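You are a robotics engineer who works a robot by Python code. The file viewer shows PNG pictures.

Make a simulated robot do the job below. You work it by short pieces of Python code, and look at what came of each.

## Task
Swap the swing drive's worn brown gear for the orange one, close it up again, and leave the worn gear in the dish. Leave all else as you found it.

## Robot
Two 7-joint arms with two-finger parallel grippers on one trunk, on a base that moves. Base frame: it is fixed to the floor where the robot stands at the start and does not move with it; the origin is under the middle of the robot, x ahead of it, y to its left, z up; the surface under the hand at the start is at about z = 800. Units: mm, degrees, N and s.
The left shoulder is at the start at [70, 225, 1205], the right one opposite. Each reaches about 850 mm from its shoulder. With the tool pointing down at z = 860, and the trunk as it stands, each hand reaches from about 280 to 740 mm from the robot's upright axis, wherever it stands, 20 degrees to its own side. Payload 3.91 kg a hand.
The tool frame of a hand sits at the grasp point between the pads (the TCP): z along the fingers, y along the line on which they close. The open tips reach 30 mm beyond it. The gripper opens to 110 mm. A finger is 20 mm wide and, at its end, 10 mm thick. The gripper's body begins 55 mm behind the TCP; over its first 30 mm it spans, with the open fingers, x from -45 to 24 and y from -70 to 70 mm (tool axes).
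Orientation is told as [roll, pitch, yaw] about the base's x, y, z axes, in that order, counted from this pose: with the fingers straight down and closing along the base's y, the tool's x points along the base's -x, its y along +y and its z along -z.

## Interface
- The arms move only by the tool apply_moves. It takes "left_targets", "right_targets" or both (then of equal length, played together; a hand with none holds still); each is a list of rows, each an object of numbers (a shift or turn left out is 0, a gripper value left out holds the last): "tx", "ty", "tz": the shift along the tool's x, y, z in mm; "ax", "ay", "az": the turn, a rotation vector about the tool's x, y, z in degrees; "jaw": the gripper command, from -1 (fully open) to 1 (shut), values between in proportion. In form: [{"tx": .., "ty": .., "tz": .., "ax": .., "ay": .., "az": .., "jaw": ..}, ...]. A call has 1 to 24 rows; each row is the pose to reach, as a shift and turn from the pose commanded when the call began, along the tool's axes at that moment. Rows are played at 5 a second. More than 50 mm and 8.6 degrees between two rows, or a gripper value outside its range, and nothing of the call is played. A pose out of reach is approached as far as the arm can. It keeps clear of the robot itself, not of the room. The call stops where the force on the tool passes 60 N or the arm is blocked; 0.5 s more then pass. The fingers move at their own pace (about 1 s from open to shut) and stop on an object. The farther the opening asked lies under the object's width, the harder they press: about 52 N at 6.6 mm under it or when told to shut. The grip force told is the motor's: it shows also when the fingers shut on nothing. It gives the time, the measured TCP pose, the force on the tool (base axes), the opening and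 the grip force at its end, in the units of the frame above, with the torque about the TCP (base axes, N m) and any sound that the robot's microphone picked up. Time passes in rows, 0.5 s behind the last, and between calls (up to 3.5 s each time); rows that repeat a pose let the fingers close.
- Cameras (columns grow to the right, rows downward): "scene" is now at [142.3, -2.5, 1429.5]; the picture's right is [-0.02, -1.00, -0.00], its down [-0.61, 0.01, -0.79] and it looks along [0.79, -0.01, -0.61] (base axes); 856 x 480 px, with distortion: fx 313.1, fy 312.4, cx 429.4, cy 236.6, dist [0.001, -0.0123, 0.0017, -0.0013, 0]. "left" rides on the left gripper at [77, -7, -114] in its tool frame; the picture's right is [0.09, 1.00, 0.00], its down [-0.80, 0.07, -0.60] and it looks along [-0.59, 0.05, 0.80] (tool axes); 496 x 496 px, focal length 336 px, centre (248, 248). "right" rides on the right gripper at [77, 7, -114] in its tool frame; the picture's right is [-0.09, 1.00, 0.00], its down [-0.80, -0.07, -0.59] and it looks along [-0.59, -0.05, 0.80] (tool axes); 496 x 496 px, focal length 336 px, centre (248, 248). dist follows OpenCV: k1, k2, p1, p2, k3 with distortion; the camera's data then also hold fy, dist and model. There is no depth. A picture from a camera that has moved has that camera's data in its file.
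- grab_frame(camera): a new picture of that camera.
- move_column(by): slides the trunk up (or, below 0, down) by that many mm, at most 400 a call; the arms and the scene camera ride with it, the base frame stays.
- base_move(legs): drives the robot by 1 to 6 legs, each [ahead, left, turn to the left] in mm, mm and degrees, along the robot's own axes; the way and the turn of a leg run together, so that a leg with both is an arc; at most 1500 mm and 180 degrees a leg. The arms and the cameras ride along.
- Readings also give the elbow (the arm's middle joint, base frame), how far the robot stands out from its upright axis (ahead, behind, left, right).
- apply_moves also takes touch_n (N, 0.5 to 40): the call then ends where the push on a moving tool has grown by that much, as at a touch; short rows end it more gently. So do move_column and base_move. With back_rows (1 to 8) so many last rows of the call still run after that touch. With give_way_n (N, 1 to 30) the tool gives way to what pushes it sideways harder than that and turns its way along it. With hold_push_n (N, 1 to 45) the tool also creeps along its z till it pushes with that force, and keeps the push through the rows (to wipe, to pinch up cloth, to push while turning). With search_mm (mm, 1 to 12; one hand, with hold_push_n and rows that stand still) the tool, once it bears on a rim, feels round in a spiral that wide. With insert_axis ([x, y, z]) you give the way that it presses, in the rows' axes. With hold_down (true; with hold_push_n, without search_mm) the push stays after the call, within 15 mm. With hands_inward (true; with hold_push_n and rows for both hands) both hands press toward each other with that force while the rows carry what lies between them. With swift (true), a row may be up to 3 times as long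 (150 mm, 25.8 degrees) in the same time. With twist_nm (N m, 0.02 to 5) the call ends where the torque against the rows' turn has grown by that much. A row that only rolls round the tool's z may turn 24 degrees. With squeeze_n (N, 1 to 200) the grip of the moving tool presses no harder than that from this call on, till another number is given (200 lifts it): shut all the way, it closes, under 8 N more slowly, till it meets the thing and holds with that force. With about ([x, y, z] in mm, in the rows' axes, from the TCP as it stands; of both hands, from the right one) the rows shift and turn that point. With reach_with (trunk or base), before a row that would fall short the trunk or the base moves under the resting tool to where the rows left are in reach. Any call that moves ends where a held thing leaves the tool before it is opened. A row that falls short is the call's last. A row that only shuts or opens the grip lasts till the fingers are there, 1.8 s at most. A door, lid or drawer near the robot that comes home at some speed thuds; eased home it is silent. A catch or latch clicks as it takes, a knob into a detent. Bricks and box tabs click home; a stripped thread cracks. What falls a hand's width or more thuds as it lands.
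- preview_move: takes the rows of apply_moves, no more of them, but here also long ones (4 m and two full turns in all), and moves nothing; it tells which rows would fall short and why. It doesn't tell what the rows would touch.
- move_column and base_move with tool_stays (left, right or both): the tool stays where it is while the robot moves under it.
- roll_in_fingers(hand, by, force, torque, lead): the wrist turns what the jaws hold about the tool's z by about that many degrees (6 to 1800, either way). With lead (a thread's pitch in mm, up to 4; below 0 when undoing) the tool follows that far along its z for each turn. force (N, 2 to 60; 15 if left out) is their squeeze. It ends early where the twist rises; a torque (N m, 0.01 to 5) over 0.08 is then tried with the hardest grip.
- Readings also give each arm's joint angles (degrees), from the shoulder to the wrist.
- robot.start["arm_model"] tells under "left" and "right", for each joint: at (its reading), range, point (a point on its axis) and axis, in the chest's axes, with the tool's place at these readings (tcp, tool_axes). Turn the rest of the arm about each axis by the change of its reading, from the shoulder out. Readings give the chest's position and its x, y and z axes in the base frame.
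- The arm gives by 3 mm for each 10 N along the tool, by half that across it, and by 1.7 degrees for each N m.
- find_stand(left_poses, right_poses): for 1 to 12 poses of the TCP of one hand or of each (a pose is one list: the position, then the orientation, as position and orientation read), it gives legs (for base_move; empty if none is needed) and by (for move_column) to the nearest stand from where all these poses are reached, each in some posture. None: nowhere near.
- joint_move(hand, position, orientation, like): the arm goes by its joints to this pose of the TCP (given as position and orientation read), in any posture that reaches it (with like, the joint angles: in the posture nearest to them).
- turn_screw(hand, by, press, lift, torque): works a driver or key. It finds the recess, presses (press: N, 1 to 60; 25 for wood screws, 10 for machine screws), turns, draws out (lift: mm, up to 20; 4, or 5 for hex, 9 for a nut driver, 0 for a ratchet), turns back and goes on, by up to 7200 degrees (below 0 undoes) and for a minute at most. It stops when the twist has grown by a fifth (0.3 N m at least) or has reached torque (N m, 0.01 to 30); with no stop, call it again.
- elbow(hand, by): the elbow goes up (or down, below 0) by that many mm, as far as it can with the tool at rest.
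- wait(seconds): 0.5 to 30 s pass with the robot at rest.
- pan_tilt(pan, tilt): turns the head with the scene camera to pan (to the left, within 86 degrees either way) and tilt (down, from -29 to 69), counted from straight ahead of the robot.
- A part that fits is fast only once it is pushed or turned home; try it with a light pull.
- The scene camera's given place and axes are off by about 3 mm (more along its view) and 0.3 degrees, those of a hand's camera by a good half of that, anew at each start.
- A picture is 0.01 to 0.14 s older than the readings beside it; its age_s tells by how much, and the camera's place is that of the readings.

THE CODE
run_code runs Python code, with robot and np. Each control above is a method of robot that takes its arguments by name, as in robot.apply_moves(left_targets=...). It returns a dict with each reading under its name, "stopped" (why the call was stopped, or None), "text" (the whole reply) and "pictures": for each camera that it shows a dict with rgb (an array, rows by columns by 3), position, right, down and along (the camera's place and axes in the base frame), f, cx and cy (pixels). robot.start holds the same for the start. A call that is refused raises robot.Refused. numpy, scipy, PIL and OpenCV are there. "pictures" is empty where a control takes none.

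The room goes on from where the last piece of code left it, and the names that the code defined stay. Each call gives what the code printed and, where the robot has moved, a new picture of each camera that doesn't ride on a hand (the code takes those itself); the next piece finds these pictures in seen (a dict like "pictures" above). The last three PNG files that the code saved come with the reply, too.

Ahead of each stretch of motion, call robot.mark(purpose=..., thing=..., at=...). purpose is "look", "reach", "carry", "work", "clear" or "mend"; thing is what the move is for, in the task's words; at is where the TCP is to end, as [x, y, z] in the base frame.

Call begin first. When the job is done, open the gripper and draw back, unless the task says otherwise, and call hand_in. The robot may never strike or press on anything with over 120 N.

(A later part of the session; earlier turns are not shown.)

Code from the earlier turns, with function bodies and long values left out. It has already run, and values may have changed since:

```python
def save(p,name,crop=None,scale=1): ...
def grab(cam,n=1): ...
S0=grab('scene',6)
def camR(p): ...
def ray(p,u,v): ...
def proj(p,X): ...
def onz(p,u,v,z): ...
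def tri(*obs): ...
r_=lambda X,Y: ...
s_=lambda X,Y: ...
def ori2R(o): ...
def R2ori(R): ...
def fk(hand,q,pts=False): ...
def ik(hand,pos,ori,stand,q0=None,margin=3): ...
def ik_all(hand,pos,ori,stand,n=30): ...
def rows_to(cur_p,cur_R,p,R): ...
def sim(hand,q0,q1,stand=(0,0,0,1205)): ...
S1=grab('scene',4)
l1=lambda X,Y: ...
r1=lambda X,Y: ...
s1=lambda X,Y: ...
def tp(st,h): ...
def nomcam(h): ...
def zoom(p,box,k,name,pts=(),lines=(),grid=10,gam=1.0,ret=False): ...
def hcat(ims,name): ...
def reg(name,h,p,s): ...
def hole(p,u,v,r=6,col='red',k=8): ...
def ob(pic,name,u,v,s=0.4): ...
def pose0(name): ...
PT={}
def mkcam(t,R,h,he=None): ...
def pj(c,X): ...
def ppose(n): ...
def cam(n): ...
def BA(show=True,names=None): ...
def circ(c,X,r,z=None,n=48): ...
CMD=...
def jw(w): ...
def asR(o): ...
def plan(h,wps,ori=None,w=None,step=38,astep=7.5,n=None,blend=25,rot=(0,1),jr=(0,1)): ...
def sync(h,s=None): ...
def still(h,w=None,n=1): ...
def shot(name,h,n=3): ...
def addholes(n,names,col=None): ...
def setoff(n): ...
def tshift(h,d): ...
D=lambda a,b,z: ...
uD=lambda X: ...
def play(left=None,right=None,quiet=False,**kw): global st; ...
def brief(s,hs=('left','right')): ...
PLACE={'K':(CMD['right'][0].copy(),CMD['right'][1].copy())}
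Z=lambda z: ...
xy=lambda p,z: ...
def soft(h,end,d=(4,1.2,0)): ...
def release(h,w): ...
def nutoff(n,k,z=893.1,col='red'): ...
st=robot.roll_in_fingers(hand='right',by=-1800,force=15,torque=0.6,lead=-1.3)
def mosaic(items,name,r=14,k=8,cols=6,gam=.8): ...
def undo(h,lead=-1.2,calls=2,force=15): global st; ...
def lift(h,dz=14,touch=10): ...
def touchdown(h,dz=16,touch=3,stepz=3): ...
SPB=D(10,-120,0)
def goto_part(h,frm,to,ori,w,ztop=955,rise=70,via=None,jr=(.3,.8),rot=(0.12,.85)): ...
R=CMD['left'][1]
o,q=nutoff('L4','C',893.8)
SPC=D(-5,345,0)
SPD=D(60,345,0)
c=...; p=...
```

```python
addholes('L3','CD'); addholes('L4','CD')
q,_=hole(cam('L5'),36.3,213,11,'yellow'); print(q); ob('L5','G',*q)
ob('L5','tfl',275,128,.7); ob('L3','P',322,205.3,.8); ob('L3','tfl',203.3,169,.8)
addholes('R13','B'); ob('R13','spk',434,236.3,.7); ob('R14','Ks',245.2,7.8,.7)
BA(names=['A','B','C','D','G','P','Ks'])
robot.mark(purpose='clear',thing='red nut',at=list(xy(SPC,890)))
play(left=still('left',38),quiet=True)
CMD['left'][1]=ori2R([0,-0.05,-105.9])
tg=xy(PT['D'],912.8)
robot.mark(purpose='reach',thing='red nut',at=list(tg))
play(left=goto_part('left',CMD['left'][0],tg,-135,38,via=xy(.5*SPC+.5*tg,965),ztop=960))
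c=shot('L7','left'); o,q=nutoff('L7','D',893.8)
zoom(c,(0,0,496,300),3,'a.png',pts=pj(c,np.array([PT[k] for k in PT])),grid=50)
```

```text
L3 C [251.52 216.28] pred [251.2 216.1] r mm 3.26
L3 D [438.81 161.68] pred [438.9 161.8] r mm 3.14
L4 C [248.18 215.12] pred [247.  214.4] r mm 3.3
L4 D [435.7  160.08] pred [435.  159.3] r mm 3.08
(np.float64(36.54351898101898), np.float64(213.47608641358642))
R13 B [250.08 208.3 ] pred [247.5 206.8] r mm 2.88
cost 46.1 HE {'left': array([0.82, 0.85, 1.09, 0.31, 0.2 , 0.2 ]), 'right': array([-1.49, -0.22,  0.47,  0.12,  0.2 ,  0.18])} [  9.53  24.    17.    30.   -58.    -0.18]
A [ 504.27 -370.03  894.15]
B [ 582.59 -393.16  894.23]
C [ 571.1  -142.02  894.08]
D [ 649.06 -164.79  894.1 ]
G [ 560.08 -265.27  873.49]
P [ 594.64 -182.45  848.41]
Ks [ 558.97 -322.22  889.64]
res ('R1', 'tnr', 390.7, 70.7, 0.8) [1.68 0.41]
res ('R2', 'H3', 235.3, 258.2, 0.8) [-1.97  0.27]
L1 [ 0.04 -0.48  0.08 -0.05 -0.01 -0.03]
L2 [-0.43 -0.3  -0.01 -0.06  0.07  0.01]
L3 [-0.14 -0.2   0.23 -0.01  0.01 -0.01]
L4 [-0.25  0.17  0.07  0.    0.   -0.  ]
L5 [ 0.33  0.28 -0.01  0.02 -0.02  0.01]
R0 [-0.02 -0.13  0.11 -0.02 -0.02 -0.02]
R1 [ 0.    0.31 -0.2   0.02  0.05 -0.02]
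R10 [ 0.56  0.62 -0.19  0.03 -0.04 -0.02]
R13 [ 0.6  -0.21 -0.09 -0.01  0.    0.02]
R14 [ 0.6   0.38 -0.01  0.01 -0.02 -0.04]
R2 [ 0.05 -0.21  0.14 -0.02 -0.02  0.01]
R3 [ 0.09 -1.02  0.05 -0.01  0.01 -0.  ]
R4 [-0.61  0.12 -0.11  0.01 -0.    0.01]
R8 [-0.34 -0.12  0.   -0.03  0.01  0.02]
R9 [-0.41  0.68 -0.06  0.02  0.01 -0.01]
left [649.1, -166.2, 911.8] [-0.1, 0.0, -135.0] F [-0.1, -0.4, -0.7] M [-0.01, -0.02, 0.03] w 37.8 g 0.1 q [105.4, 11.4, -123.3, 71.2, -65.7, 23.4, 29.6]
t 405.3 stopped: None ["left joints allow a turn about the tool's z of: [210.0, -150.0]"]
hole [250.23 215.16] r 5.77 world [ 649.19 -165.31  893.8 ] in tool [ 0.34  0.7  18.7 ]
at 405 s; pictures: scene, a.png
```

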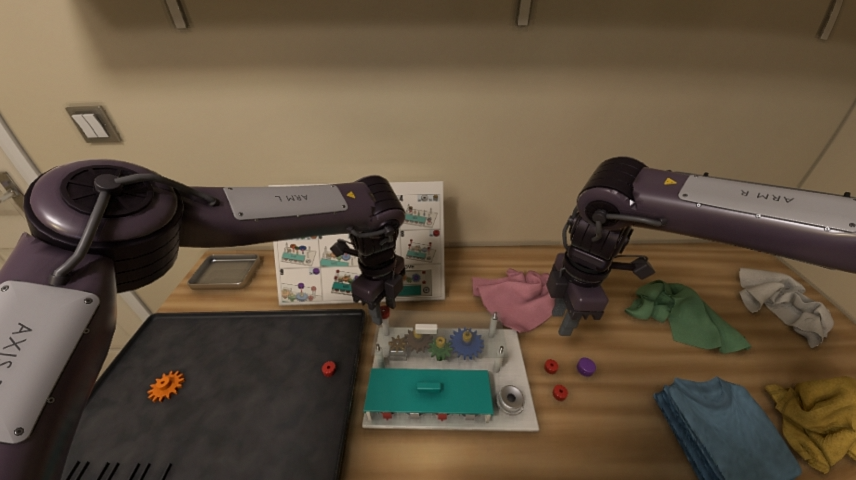

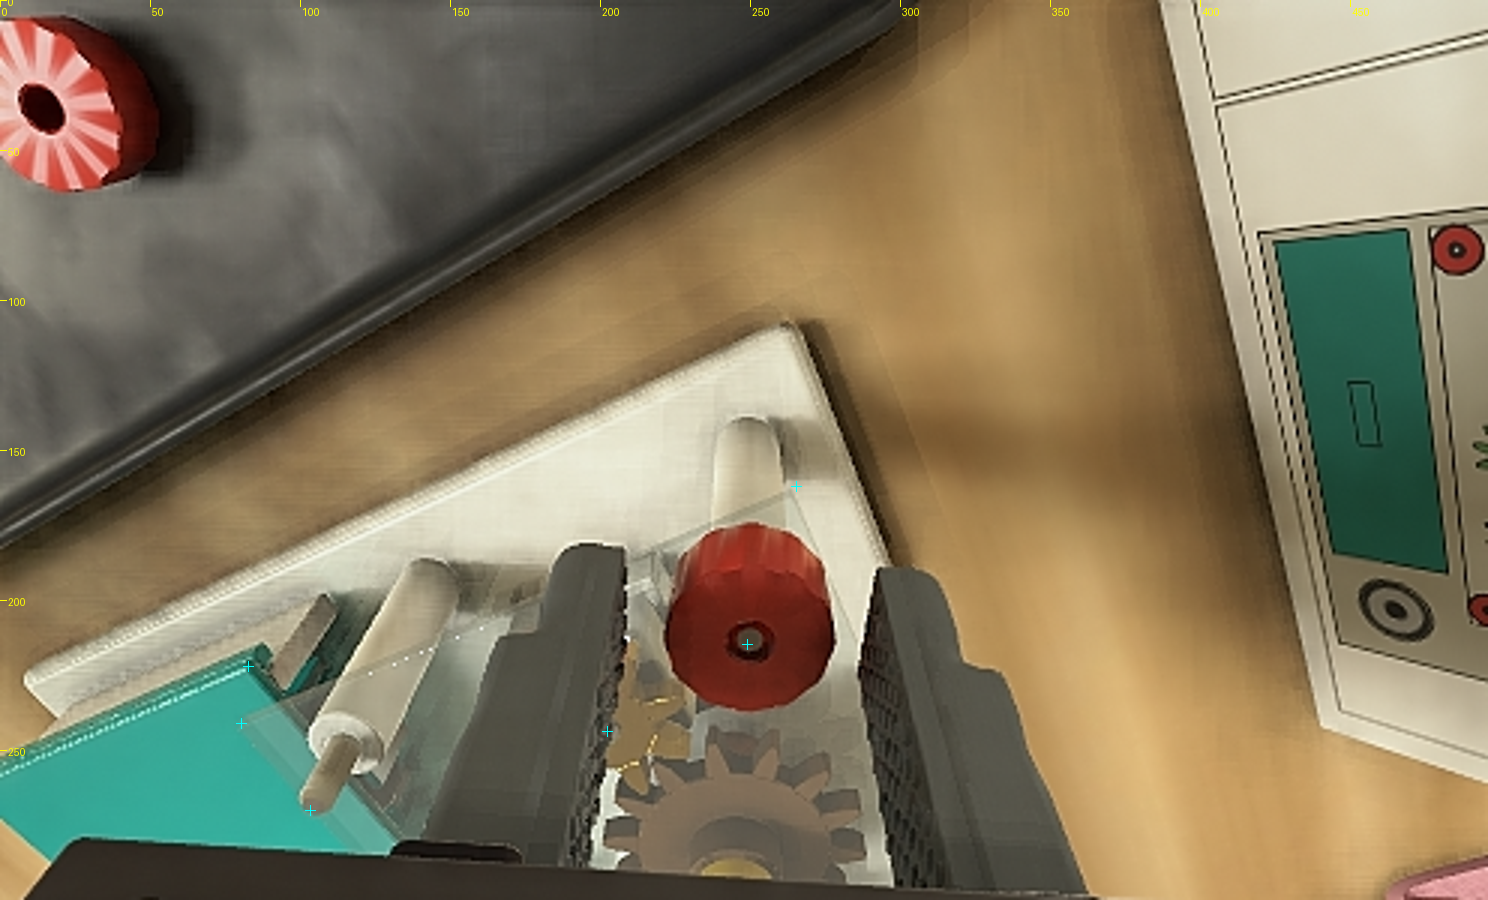

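```python
robot.mark(purpose='work',thing='red nut',at=list(xy(PT['D'],922)))
print(undo('left',lead=-1.1,calls=3,force=18))
c=shot('L8','left')
zoom(c,(0,0,496,300),3,'a.png',pts=pj(c,np.array([PT[k] for k in PT])),grid=50)
```

```text
left [650.8, -165.4, 916.0] [0.5, 0.9, -3.4] F [0.8, -0.4, -0.4] M [-0.02, -0.02, -0.01] w 37.6 g 0.1 q [91.7, 14.4, -98.5, 62.4, -84.3, 5.5, 148.9]
t 479.1 stopped: None ['fingers rolled: -1030.0', 'strokes: 7']
left [651.2, -165.1, 924.3] [-0.1, 1.0, -3.0] F [0.1, 0.4, -0.2] M [0.01, 0.02, 0.04] w 23.6 g 15.1 q [95.5, 14.5, -103.5, 64.5, -81.5, 10.8, 151.1]
t 522.0 stopped: it has come off its thread and is still held ['fingers rolled: -540.0', 'strokes: 4']
-1570.0
at 522 s; pictures: scene, a.png
```

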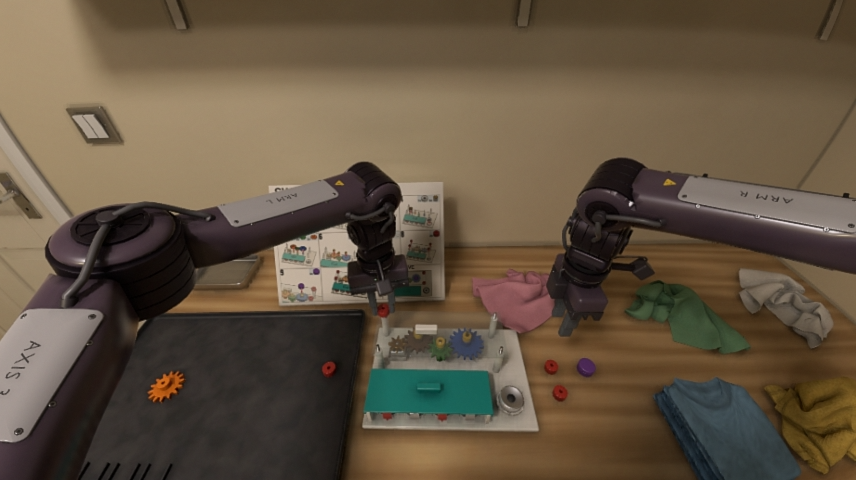

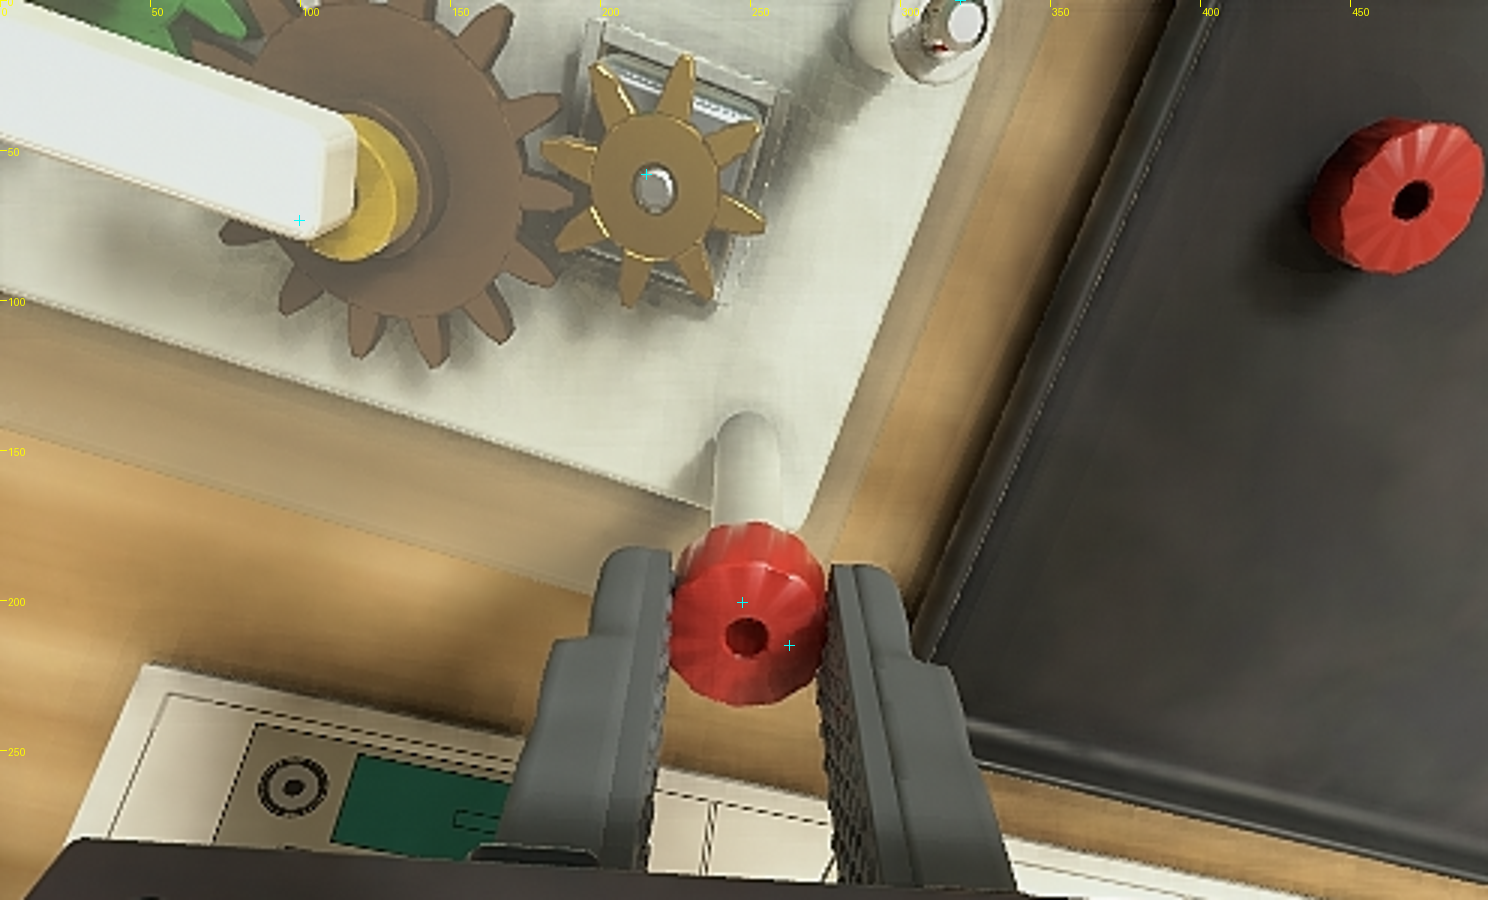

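```python
print([uD(PT[k]) for k in ('H1','H2','H3','A','B','C','D','G','P','Ks')])
hc=uD((PT['H2']+PT['H3'])/2); print(hc)
HG=D(hc[0],139,913.5)
robot.mark(purpose='carry',thing='red nut',at=list(xy(SPD,841)))
lift('left',12); print(st['stopped'],st['left_ft_force'],st['left_orientation'])
if not st['stopped']:
    p=CMD['left'][0]
    ll=plan('left',[xy(p,958),xy(SPD,940),xy(SPD,851)],ori=-106.2,blend=35,rot=(0.02,.9))
    rr=plan('right',[D(hc[0],40,975),xy(HG,965),xy(HG,938)],ori=73.8,w=30,n=len(ll),blend=40)
    play(left=ll,right=rr)
    touchdown('left',18)
    PLACE['D']=(CMD['left'][0].copy(),CMD['left'][1].copy())
    c=shot('R15','right'); zoom(c,(0,0,496,300),3,'a.png',grid=50,pts=pj(c,np.array([PT[k] for k in PT])),gam=.8)
```

```text
[array([ 47.05, 122.69, 895.61]), array([ 46.79, 166.47, 895.62]), array([ 34.59, 122.98, 895.65]), array([ -0.43,  -0.78, 894.15]), array([ 81.23,  -1.14, 894.23]), array([  0.13, 236.82, 894.08]), array([ 81.36, 236.7 , 894.1 ]), array([ 23.94, 115.39, 873.49]), array([ 34.02, 204.56, 848.41]), array([ 38.76,  60.39, 889.64])]
[ 40.69 144.72 895.64]
None [0.6, 0.4, -0.8] [0.0, 1.0, -3.0]
left [659.0, -55.6, 850.5] [0.1, -0.3, -106.3] F [0.7, -0.6, 0.1] M [0.0, 0.0, 0.03] w 23.1 g 49.6 q [99.5, 28.2, -124.0, 78.4, -62.0, 13.7, 49.2]
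right [580.8, -248.2, 938.1] [-0.4, 0.0, 73.9] F [-0.5, -0.4, -0.7] M [-0.03, 0.02, 0.02] w 31.1 g 0.1 q [108.1, 5.0, -117.9, 77.4, -67.8, 22.6, 74.4]
t 528.0 stopped: None ["left joints allow a turn about the tool's z of: [230.0, -130.0]", "right joints allow a turn about the tool's z of: [100.0, -270.0]"]
left [658.9, -55.7, 839.6] [0.1, -0.3, -106.3] F [0.2, 0.5, -0.2] M [0.0, -0.03, 0.01] w 23.1 g 49.7 q [98.1, 27.8, -124.1, 77.4, -61.2, 13.1, 48.9]
t 529.6 stopped: stopped in row 6 (left hand): the force on the tool changed by as much as was asked; the commanded pose now lies on the row's line, as far along as the tool got ["left joints allow a turn about the tool's z of: [230.0, -130.0]"]
at 530 s; pictures: scene, a.png
```

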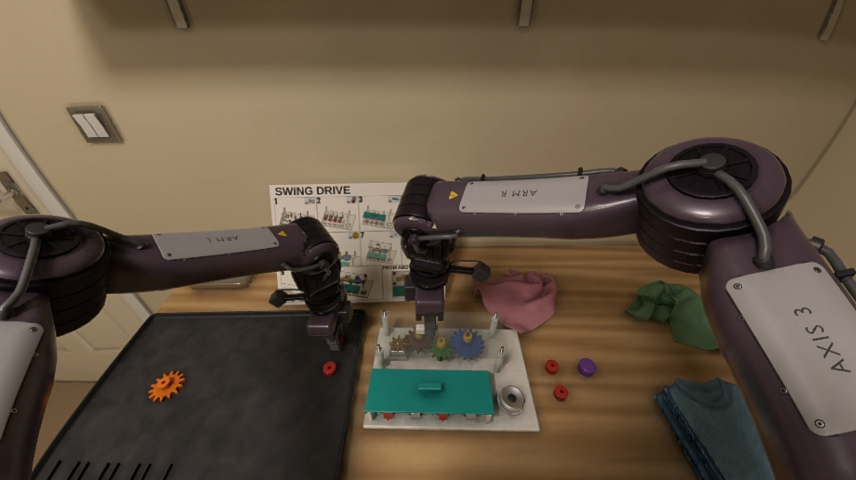

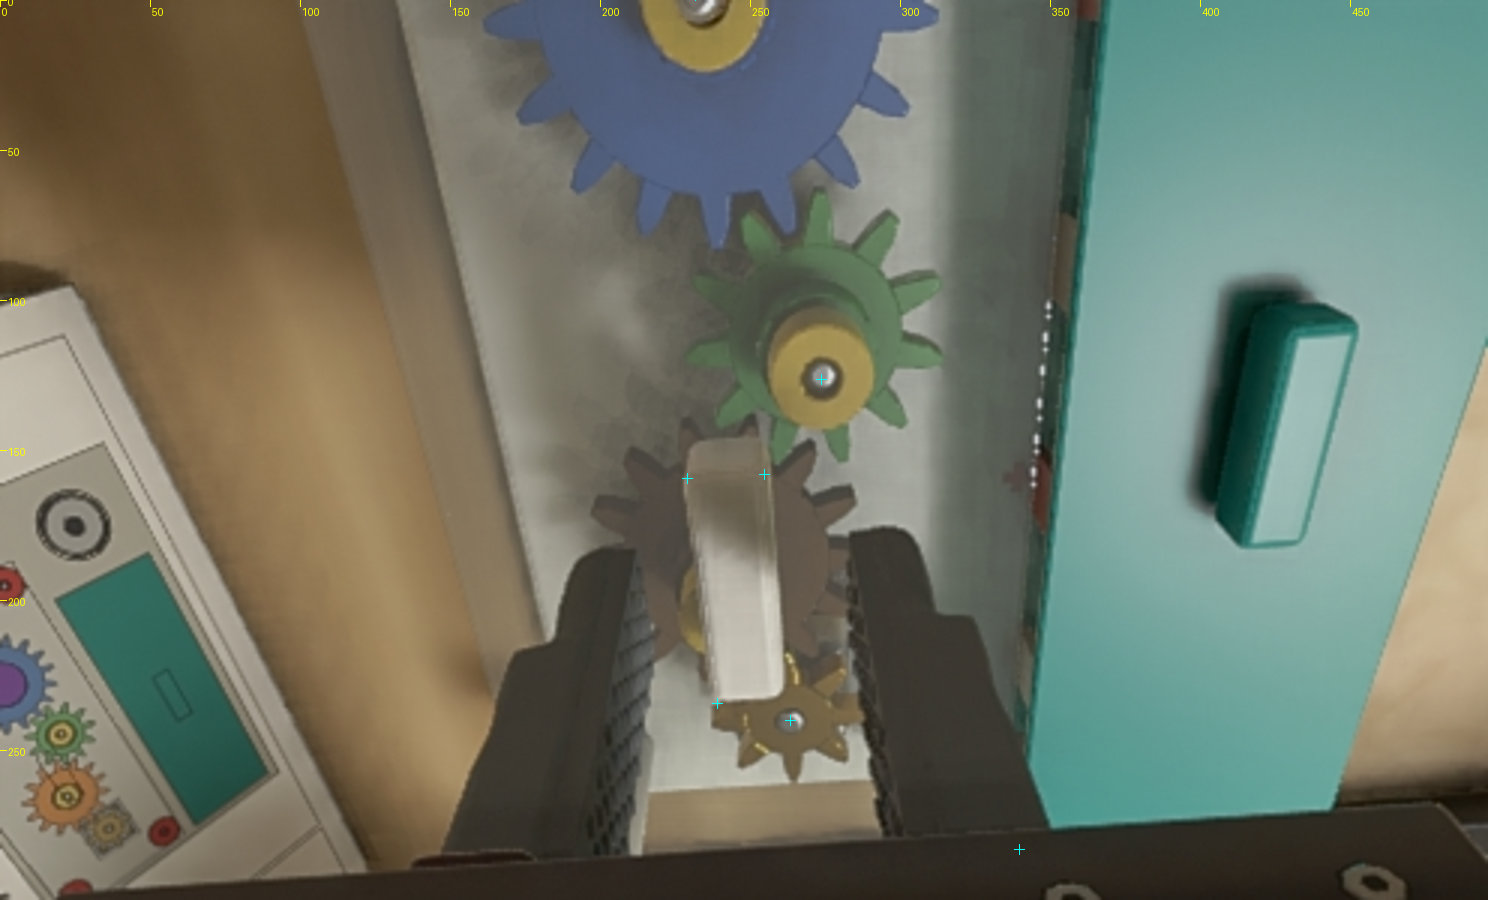

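```python
addholes('R15','G'); ob('R15','P',264,240.3,.6)
BA(show=False); setoff('R15'); c=cam('R15')
zoom(c,(210,135,290,245),10,'a.png',lines=[pj(c,np.array([D(hc[0]+a,b,894) for a,b in ((-7,122),(7,122),(7,167),(-7,167),(-7,122))]))],gam=.8)
t,R=ppose('R15')
for q in [(228.8,165),(256.8,165),(236,230),(261.3,230)]: W=onz(c,*q,893.5); print(uD(W),R.T@(W-t))
```

```text
R15 G [274.15 126.49] pred [273.9 126.5] r mm 3.32
true-cmd [-2.39 -0.73  0.73] ori [-0.39 -0.   73.94] [ 0.   0.  73.8]
[ 47.92 126.23 893.5 ] [11.42 -8.99 45.29]
[ 34.1 127.4 893.5] [10.22  4.84 45.19]
[ 48.55 164.75 893.5 ] [-27.09  -9.71  45.3 ]
[ 34.35 165.91 893.5 ] [-28.29   4.49  45.2 ]
at 530 s; pictures: a.png
```

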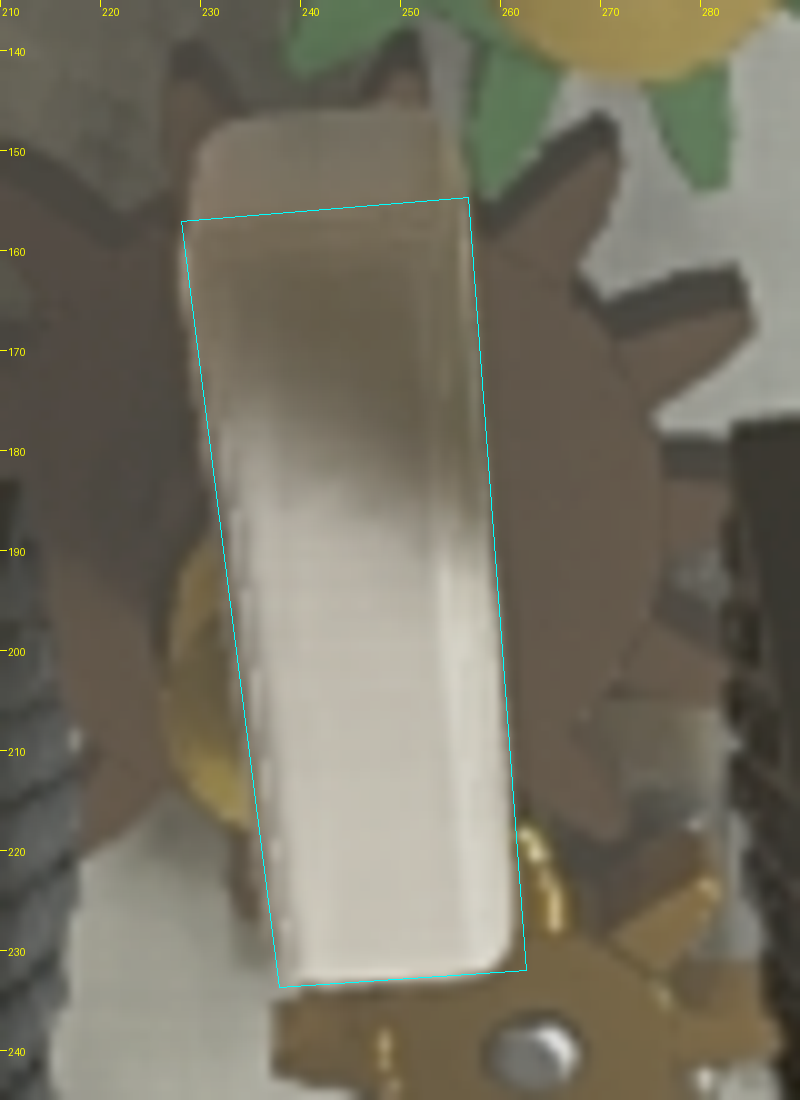

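```python
robot.mark(purpose='reach',thing='clear cover',at=list(HG))
p=tshift('right',[0,-1.8,0]); 
rr=plan('right',[xy(p,913.0)],w=26,n=5)
ll=still('left',38,2)+[(CMD['left'][0]+Z(z),CMD['left'][1],None) for z in (8,25,45,60)]
play(right=rr,left=ll)
c=shot('R16','right'); t,R=ppose('R16')
zoom(c,(190,150,310,280),8,'a.png',lines=[pj(c,np.array([D(41.2+a,b,894) for a,b in ((-7,122),(7,122),(7,167),(-7,167),(-7,122))]))],gam=.8)
print(uD(t),uD(CMD['right'][0]))
```

```text
left [658.8, -53.3, 898.7] [0.1, -0.3, -106.3] F [-0.1, -0.1, -0.5] M [0.03, -0.03, 0.01] w 38.0 g 0.1 q [104.4, 30.2, -121.4, 81.3, -67.5, 15.6, 49.0]
right [582.5, -248.4, 912.6] [-0.6, 0.2, 74.0] F [-0.4, -0.1, -0.6] M [-0.01, 0.0, 0.02] w 26.4 g 0.0 q [105.3, 4.2, -119.0, 76.0, -66.3, 20.5, 74.1]
t 531.6 stopped: None ["left joints allow a turn about the tool's z of: [230.0, -130.0]", "right joints allow a turn about the tool's z of: [110.0, -260.0]"]
[ 40.88 138.42 913.76] [ 42.49 139.   913.  ]
at 532 s; pictures: scene, a.png
```

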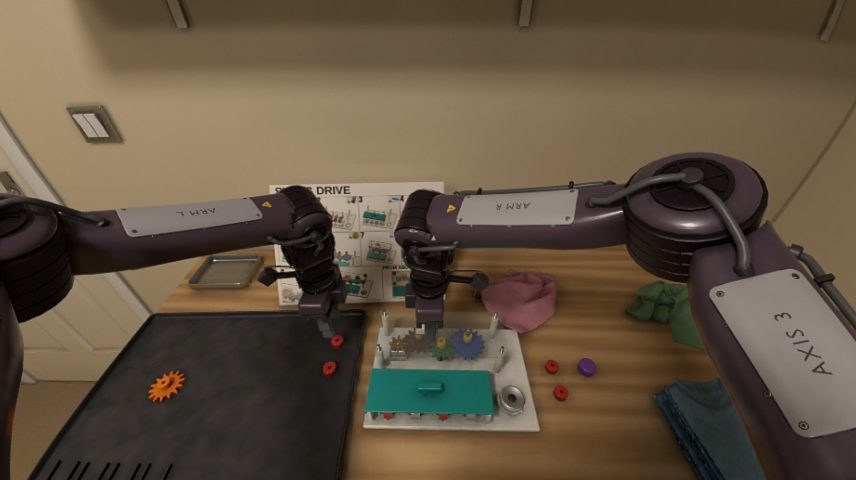

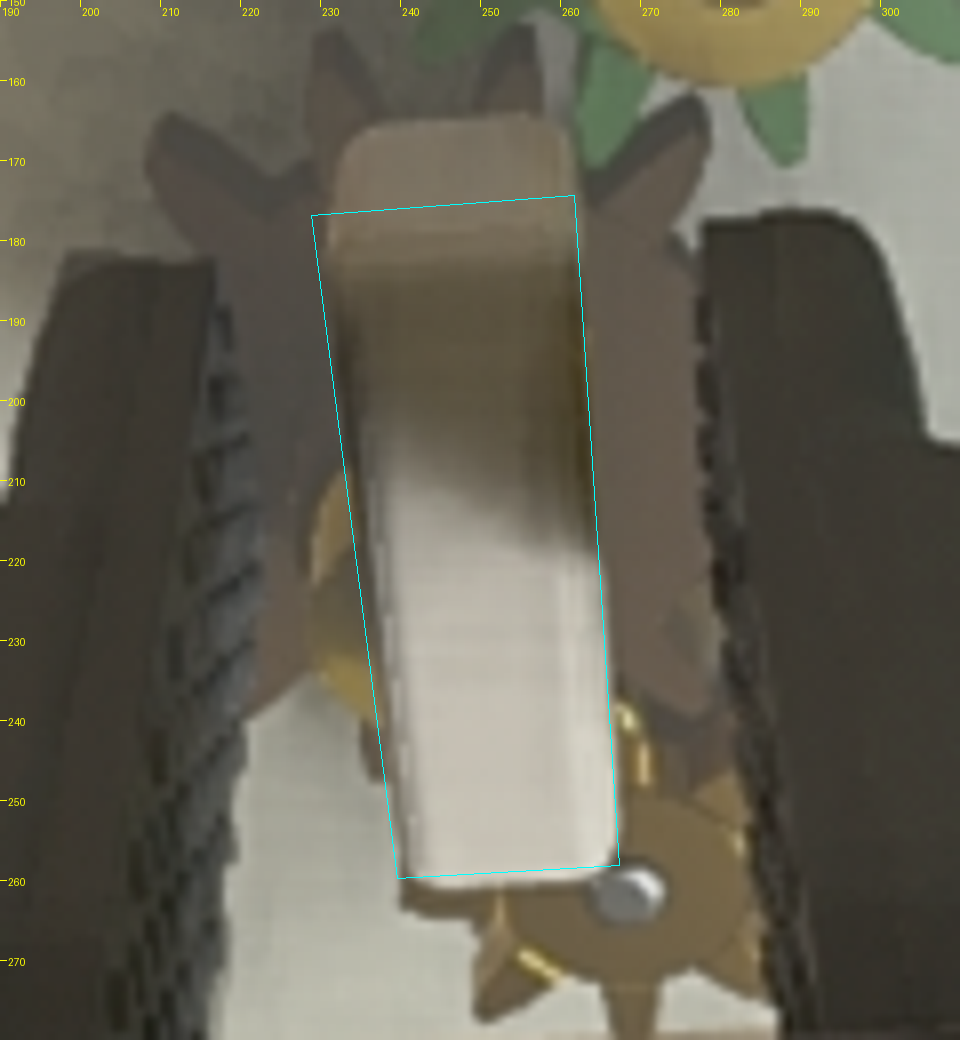

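```python
play(right=still('right',0),squeeze_n=50); COV=(CMD['right'][0].copy(),CMD['right'][1].copy())
c=shot('R17','right')
robot.mark(purpose='carry',thing='clear cover',at=list(D(45,-170,960)))
p,R=CMD['right']
play(right=[(p+Z(z),R,None) for z in (2,5,9,13,17,21,24)],touch_n=8)
c=shot('R18','right')
zoom(cam('R17'),(0,0,496,300),3,'a.png',grid=50,gam=.8);zoom(c,(0,0,496,300),3,'b.png',grid=50,gam=.8)
S2=grab('scene',3); zoom(S2,(350,280,550,440),7,'c.png',grid=20)
```

```text
right [582.1, -248.2, 912.5] [-0.6, -0.1, 74.1] F [0.9, 0.0, -1.2] M [0.12, -0.05, -0.01] w 13.3 g 52.0 q [105.3, 4.5, -118.9, 76.2, -66.1, 20.4, 74.2]
t 532.2 stopped: None ["right joints allow a turn about the tool's z of: [110.0, -260.0]"]
right [582.3, -248.3, 936.3] [-0.6, -0.1, 74.1] F [0.4, 0.1, -1.7] M [0.03, -0.06, -0.01] w 13.3 g 51.2 q [107.6, 5.1, -117.4, 77.1, -68.2, 22.0, 73.9]
t 534.0 stopped: None ["right joints allow a turn about the tool's z of: [100.0, -270.0]"]
at 534 s; pictures: scene, a.png, b.png, c.png
```

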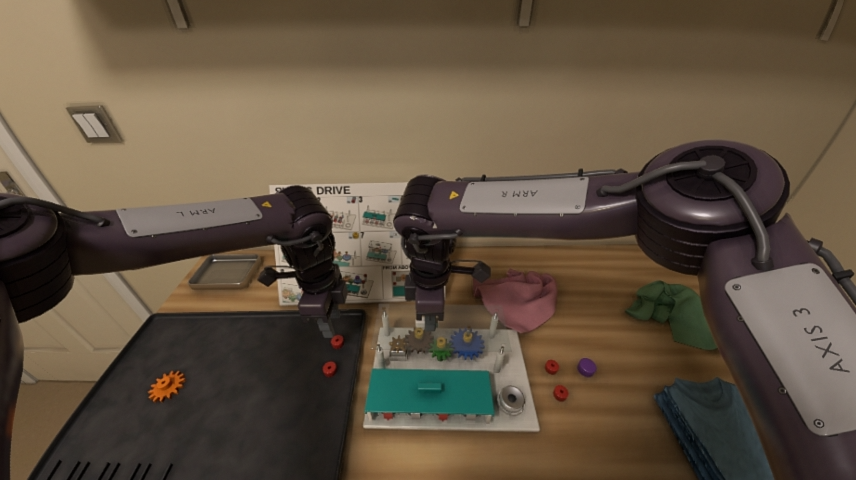

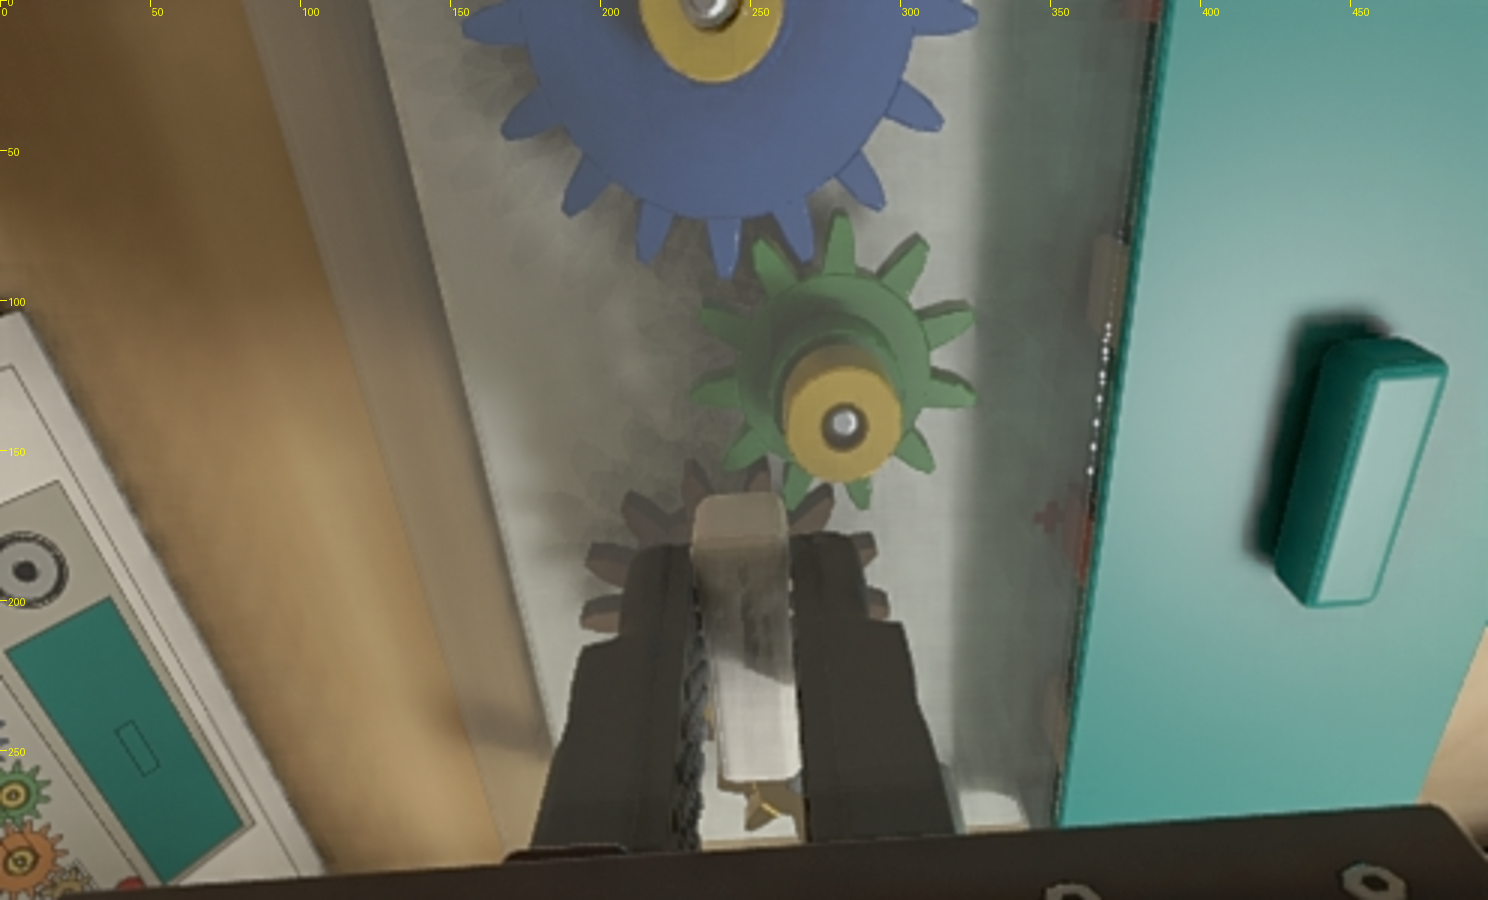

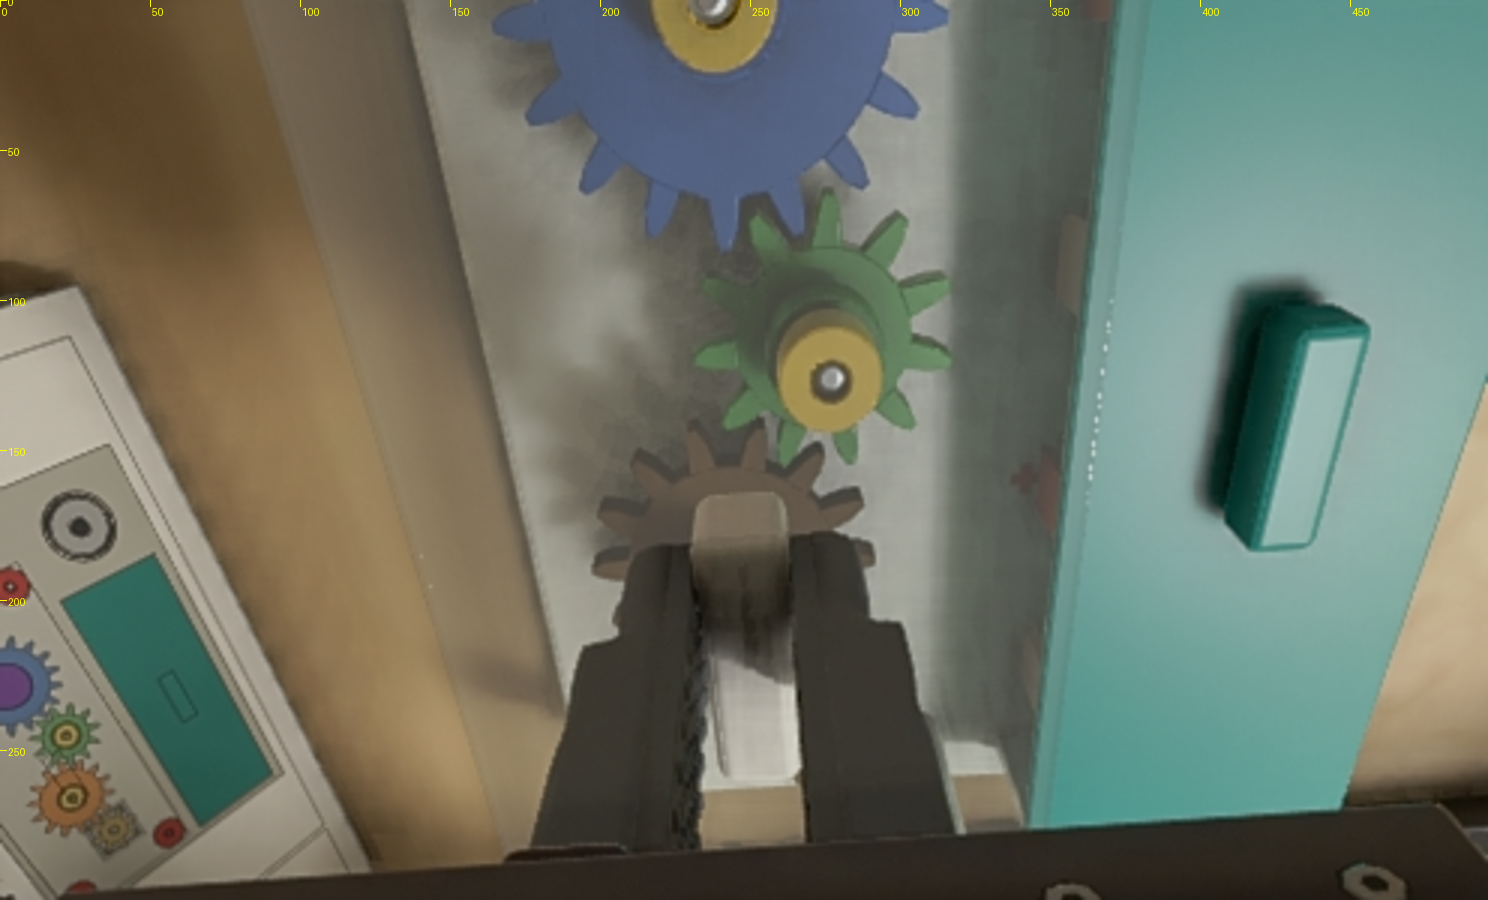

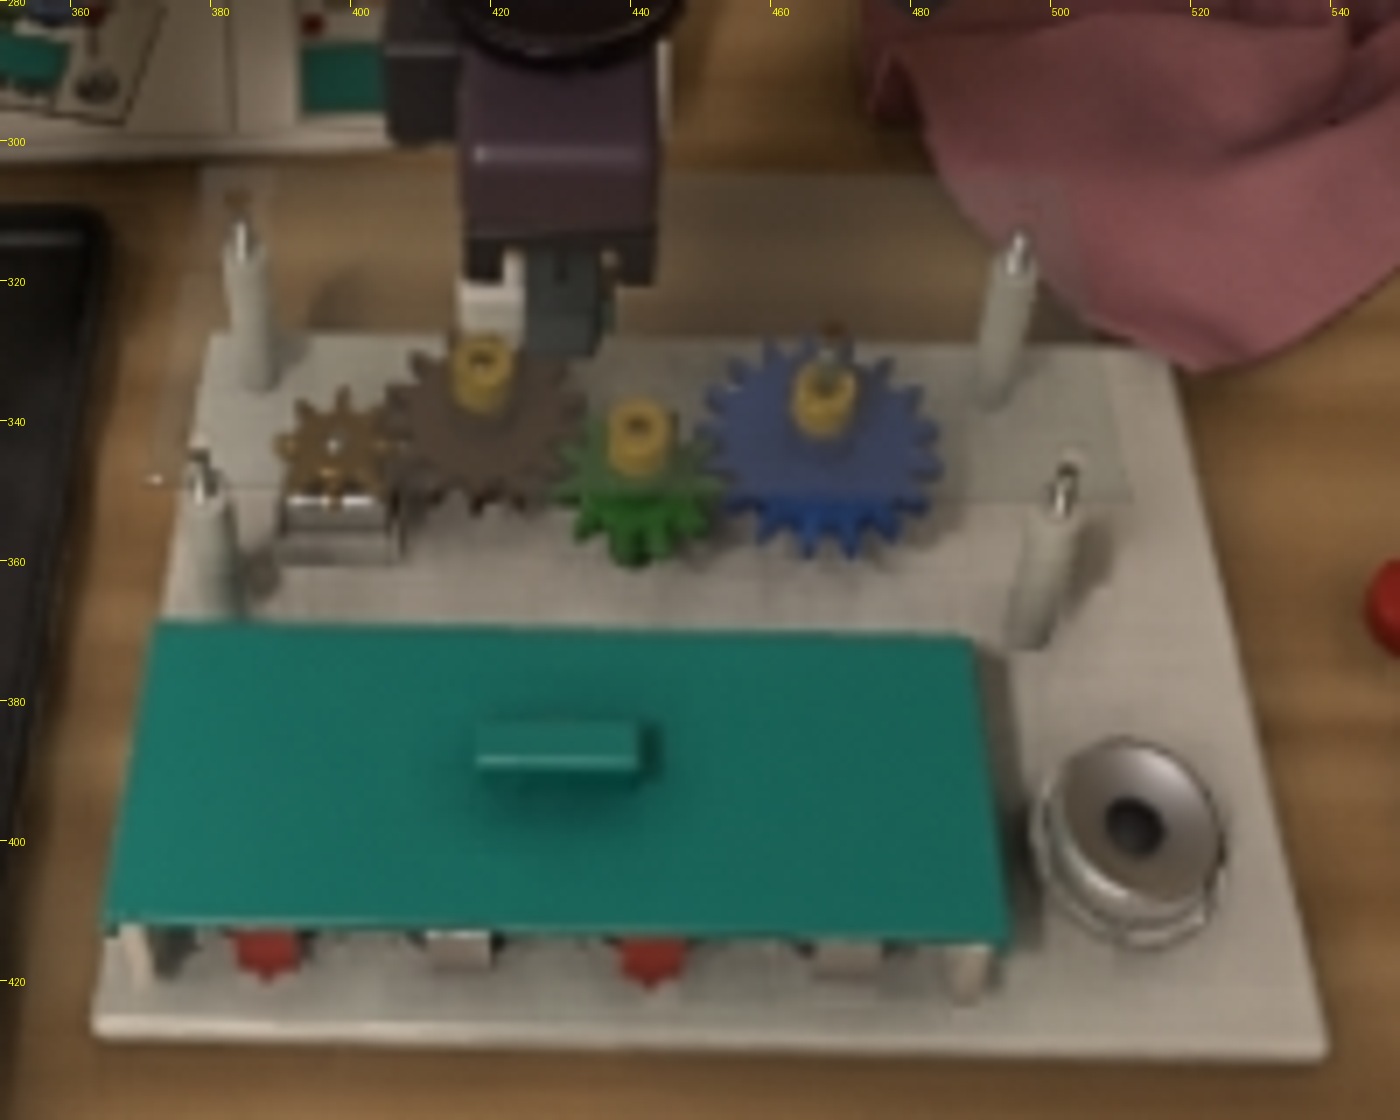

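```python
Y0=onz(S2,418.7,331,873.5); print(Y0,uD(Y0), uD(onz(S2,441,340.5,873.5)),uD(PT['G']))
Y0=Y0+PT['G']-onz(S2,441,340.5,873.5); print(uD(Y0))
PARK=D(35,-95,965)
robot.mark(purpose='reach',thing='yellow collar',at=list(xy(Y0,894)))
p=CMD['right'][0]
rr=plan('right',[xy(p,962),PARK],blend=20,step=32)
ll=plan('left',[xy(CMD['left'][0],955),xy(Y0,960),xy(Y0,925)],ori=-106.2,w=32,blend=30,step=28)
print(len(rr),len(ll))
ll=still('left',None,3)+ll
play(right=rr,left=ll)
c=shot('L9','left'); zoom(c,(0,0,496,300),3,'a.png',grid=50,pts=pj(c,np.array([PT[k] for k in ('G','P','C','D','Ks')]+[Y0])))
zoom(c,(170,90,330,260),7,'b.png')
```

```text
[ 597.22 -228.7   873.5 ] [ 49.4  160.87 873.5 ] [ 27.46 114.57 873.5 ] [ 23.93 115.4  873.49]
[ 45.86 161.69 873.49]
10 11
left [593.6, -225.7, 925.8] [-0.3, 0.2, -106.2] F [0.4, -0.3, -0.2] M [-0.01, 0.03, 0.0] w 31.7 g 0.1 q [105.0, 6.0, -116.4, 74.9, -69.7, 20.6, 67.1]
right [508.7, -469.3, 964.9] [-0.6, -0.1, 74.1] F [-0.4, -0.4, -0.7] M [0.04, 0.0, -0.03] w 13.3 g 52.6 q [119.7, 40.0, -127.7, 96.6, -69.4, 19.6, 54.6]
t 538.0 stopped: None ["left joints allow a turn about the tool's z of: [260.0, -110.0]", "right joints allow a turn about the tool's z of: [120.0, -230.0]"]
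at 538 s; pictures: scene, a.png, b.png
```

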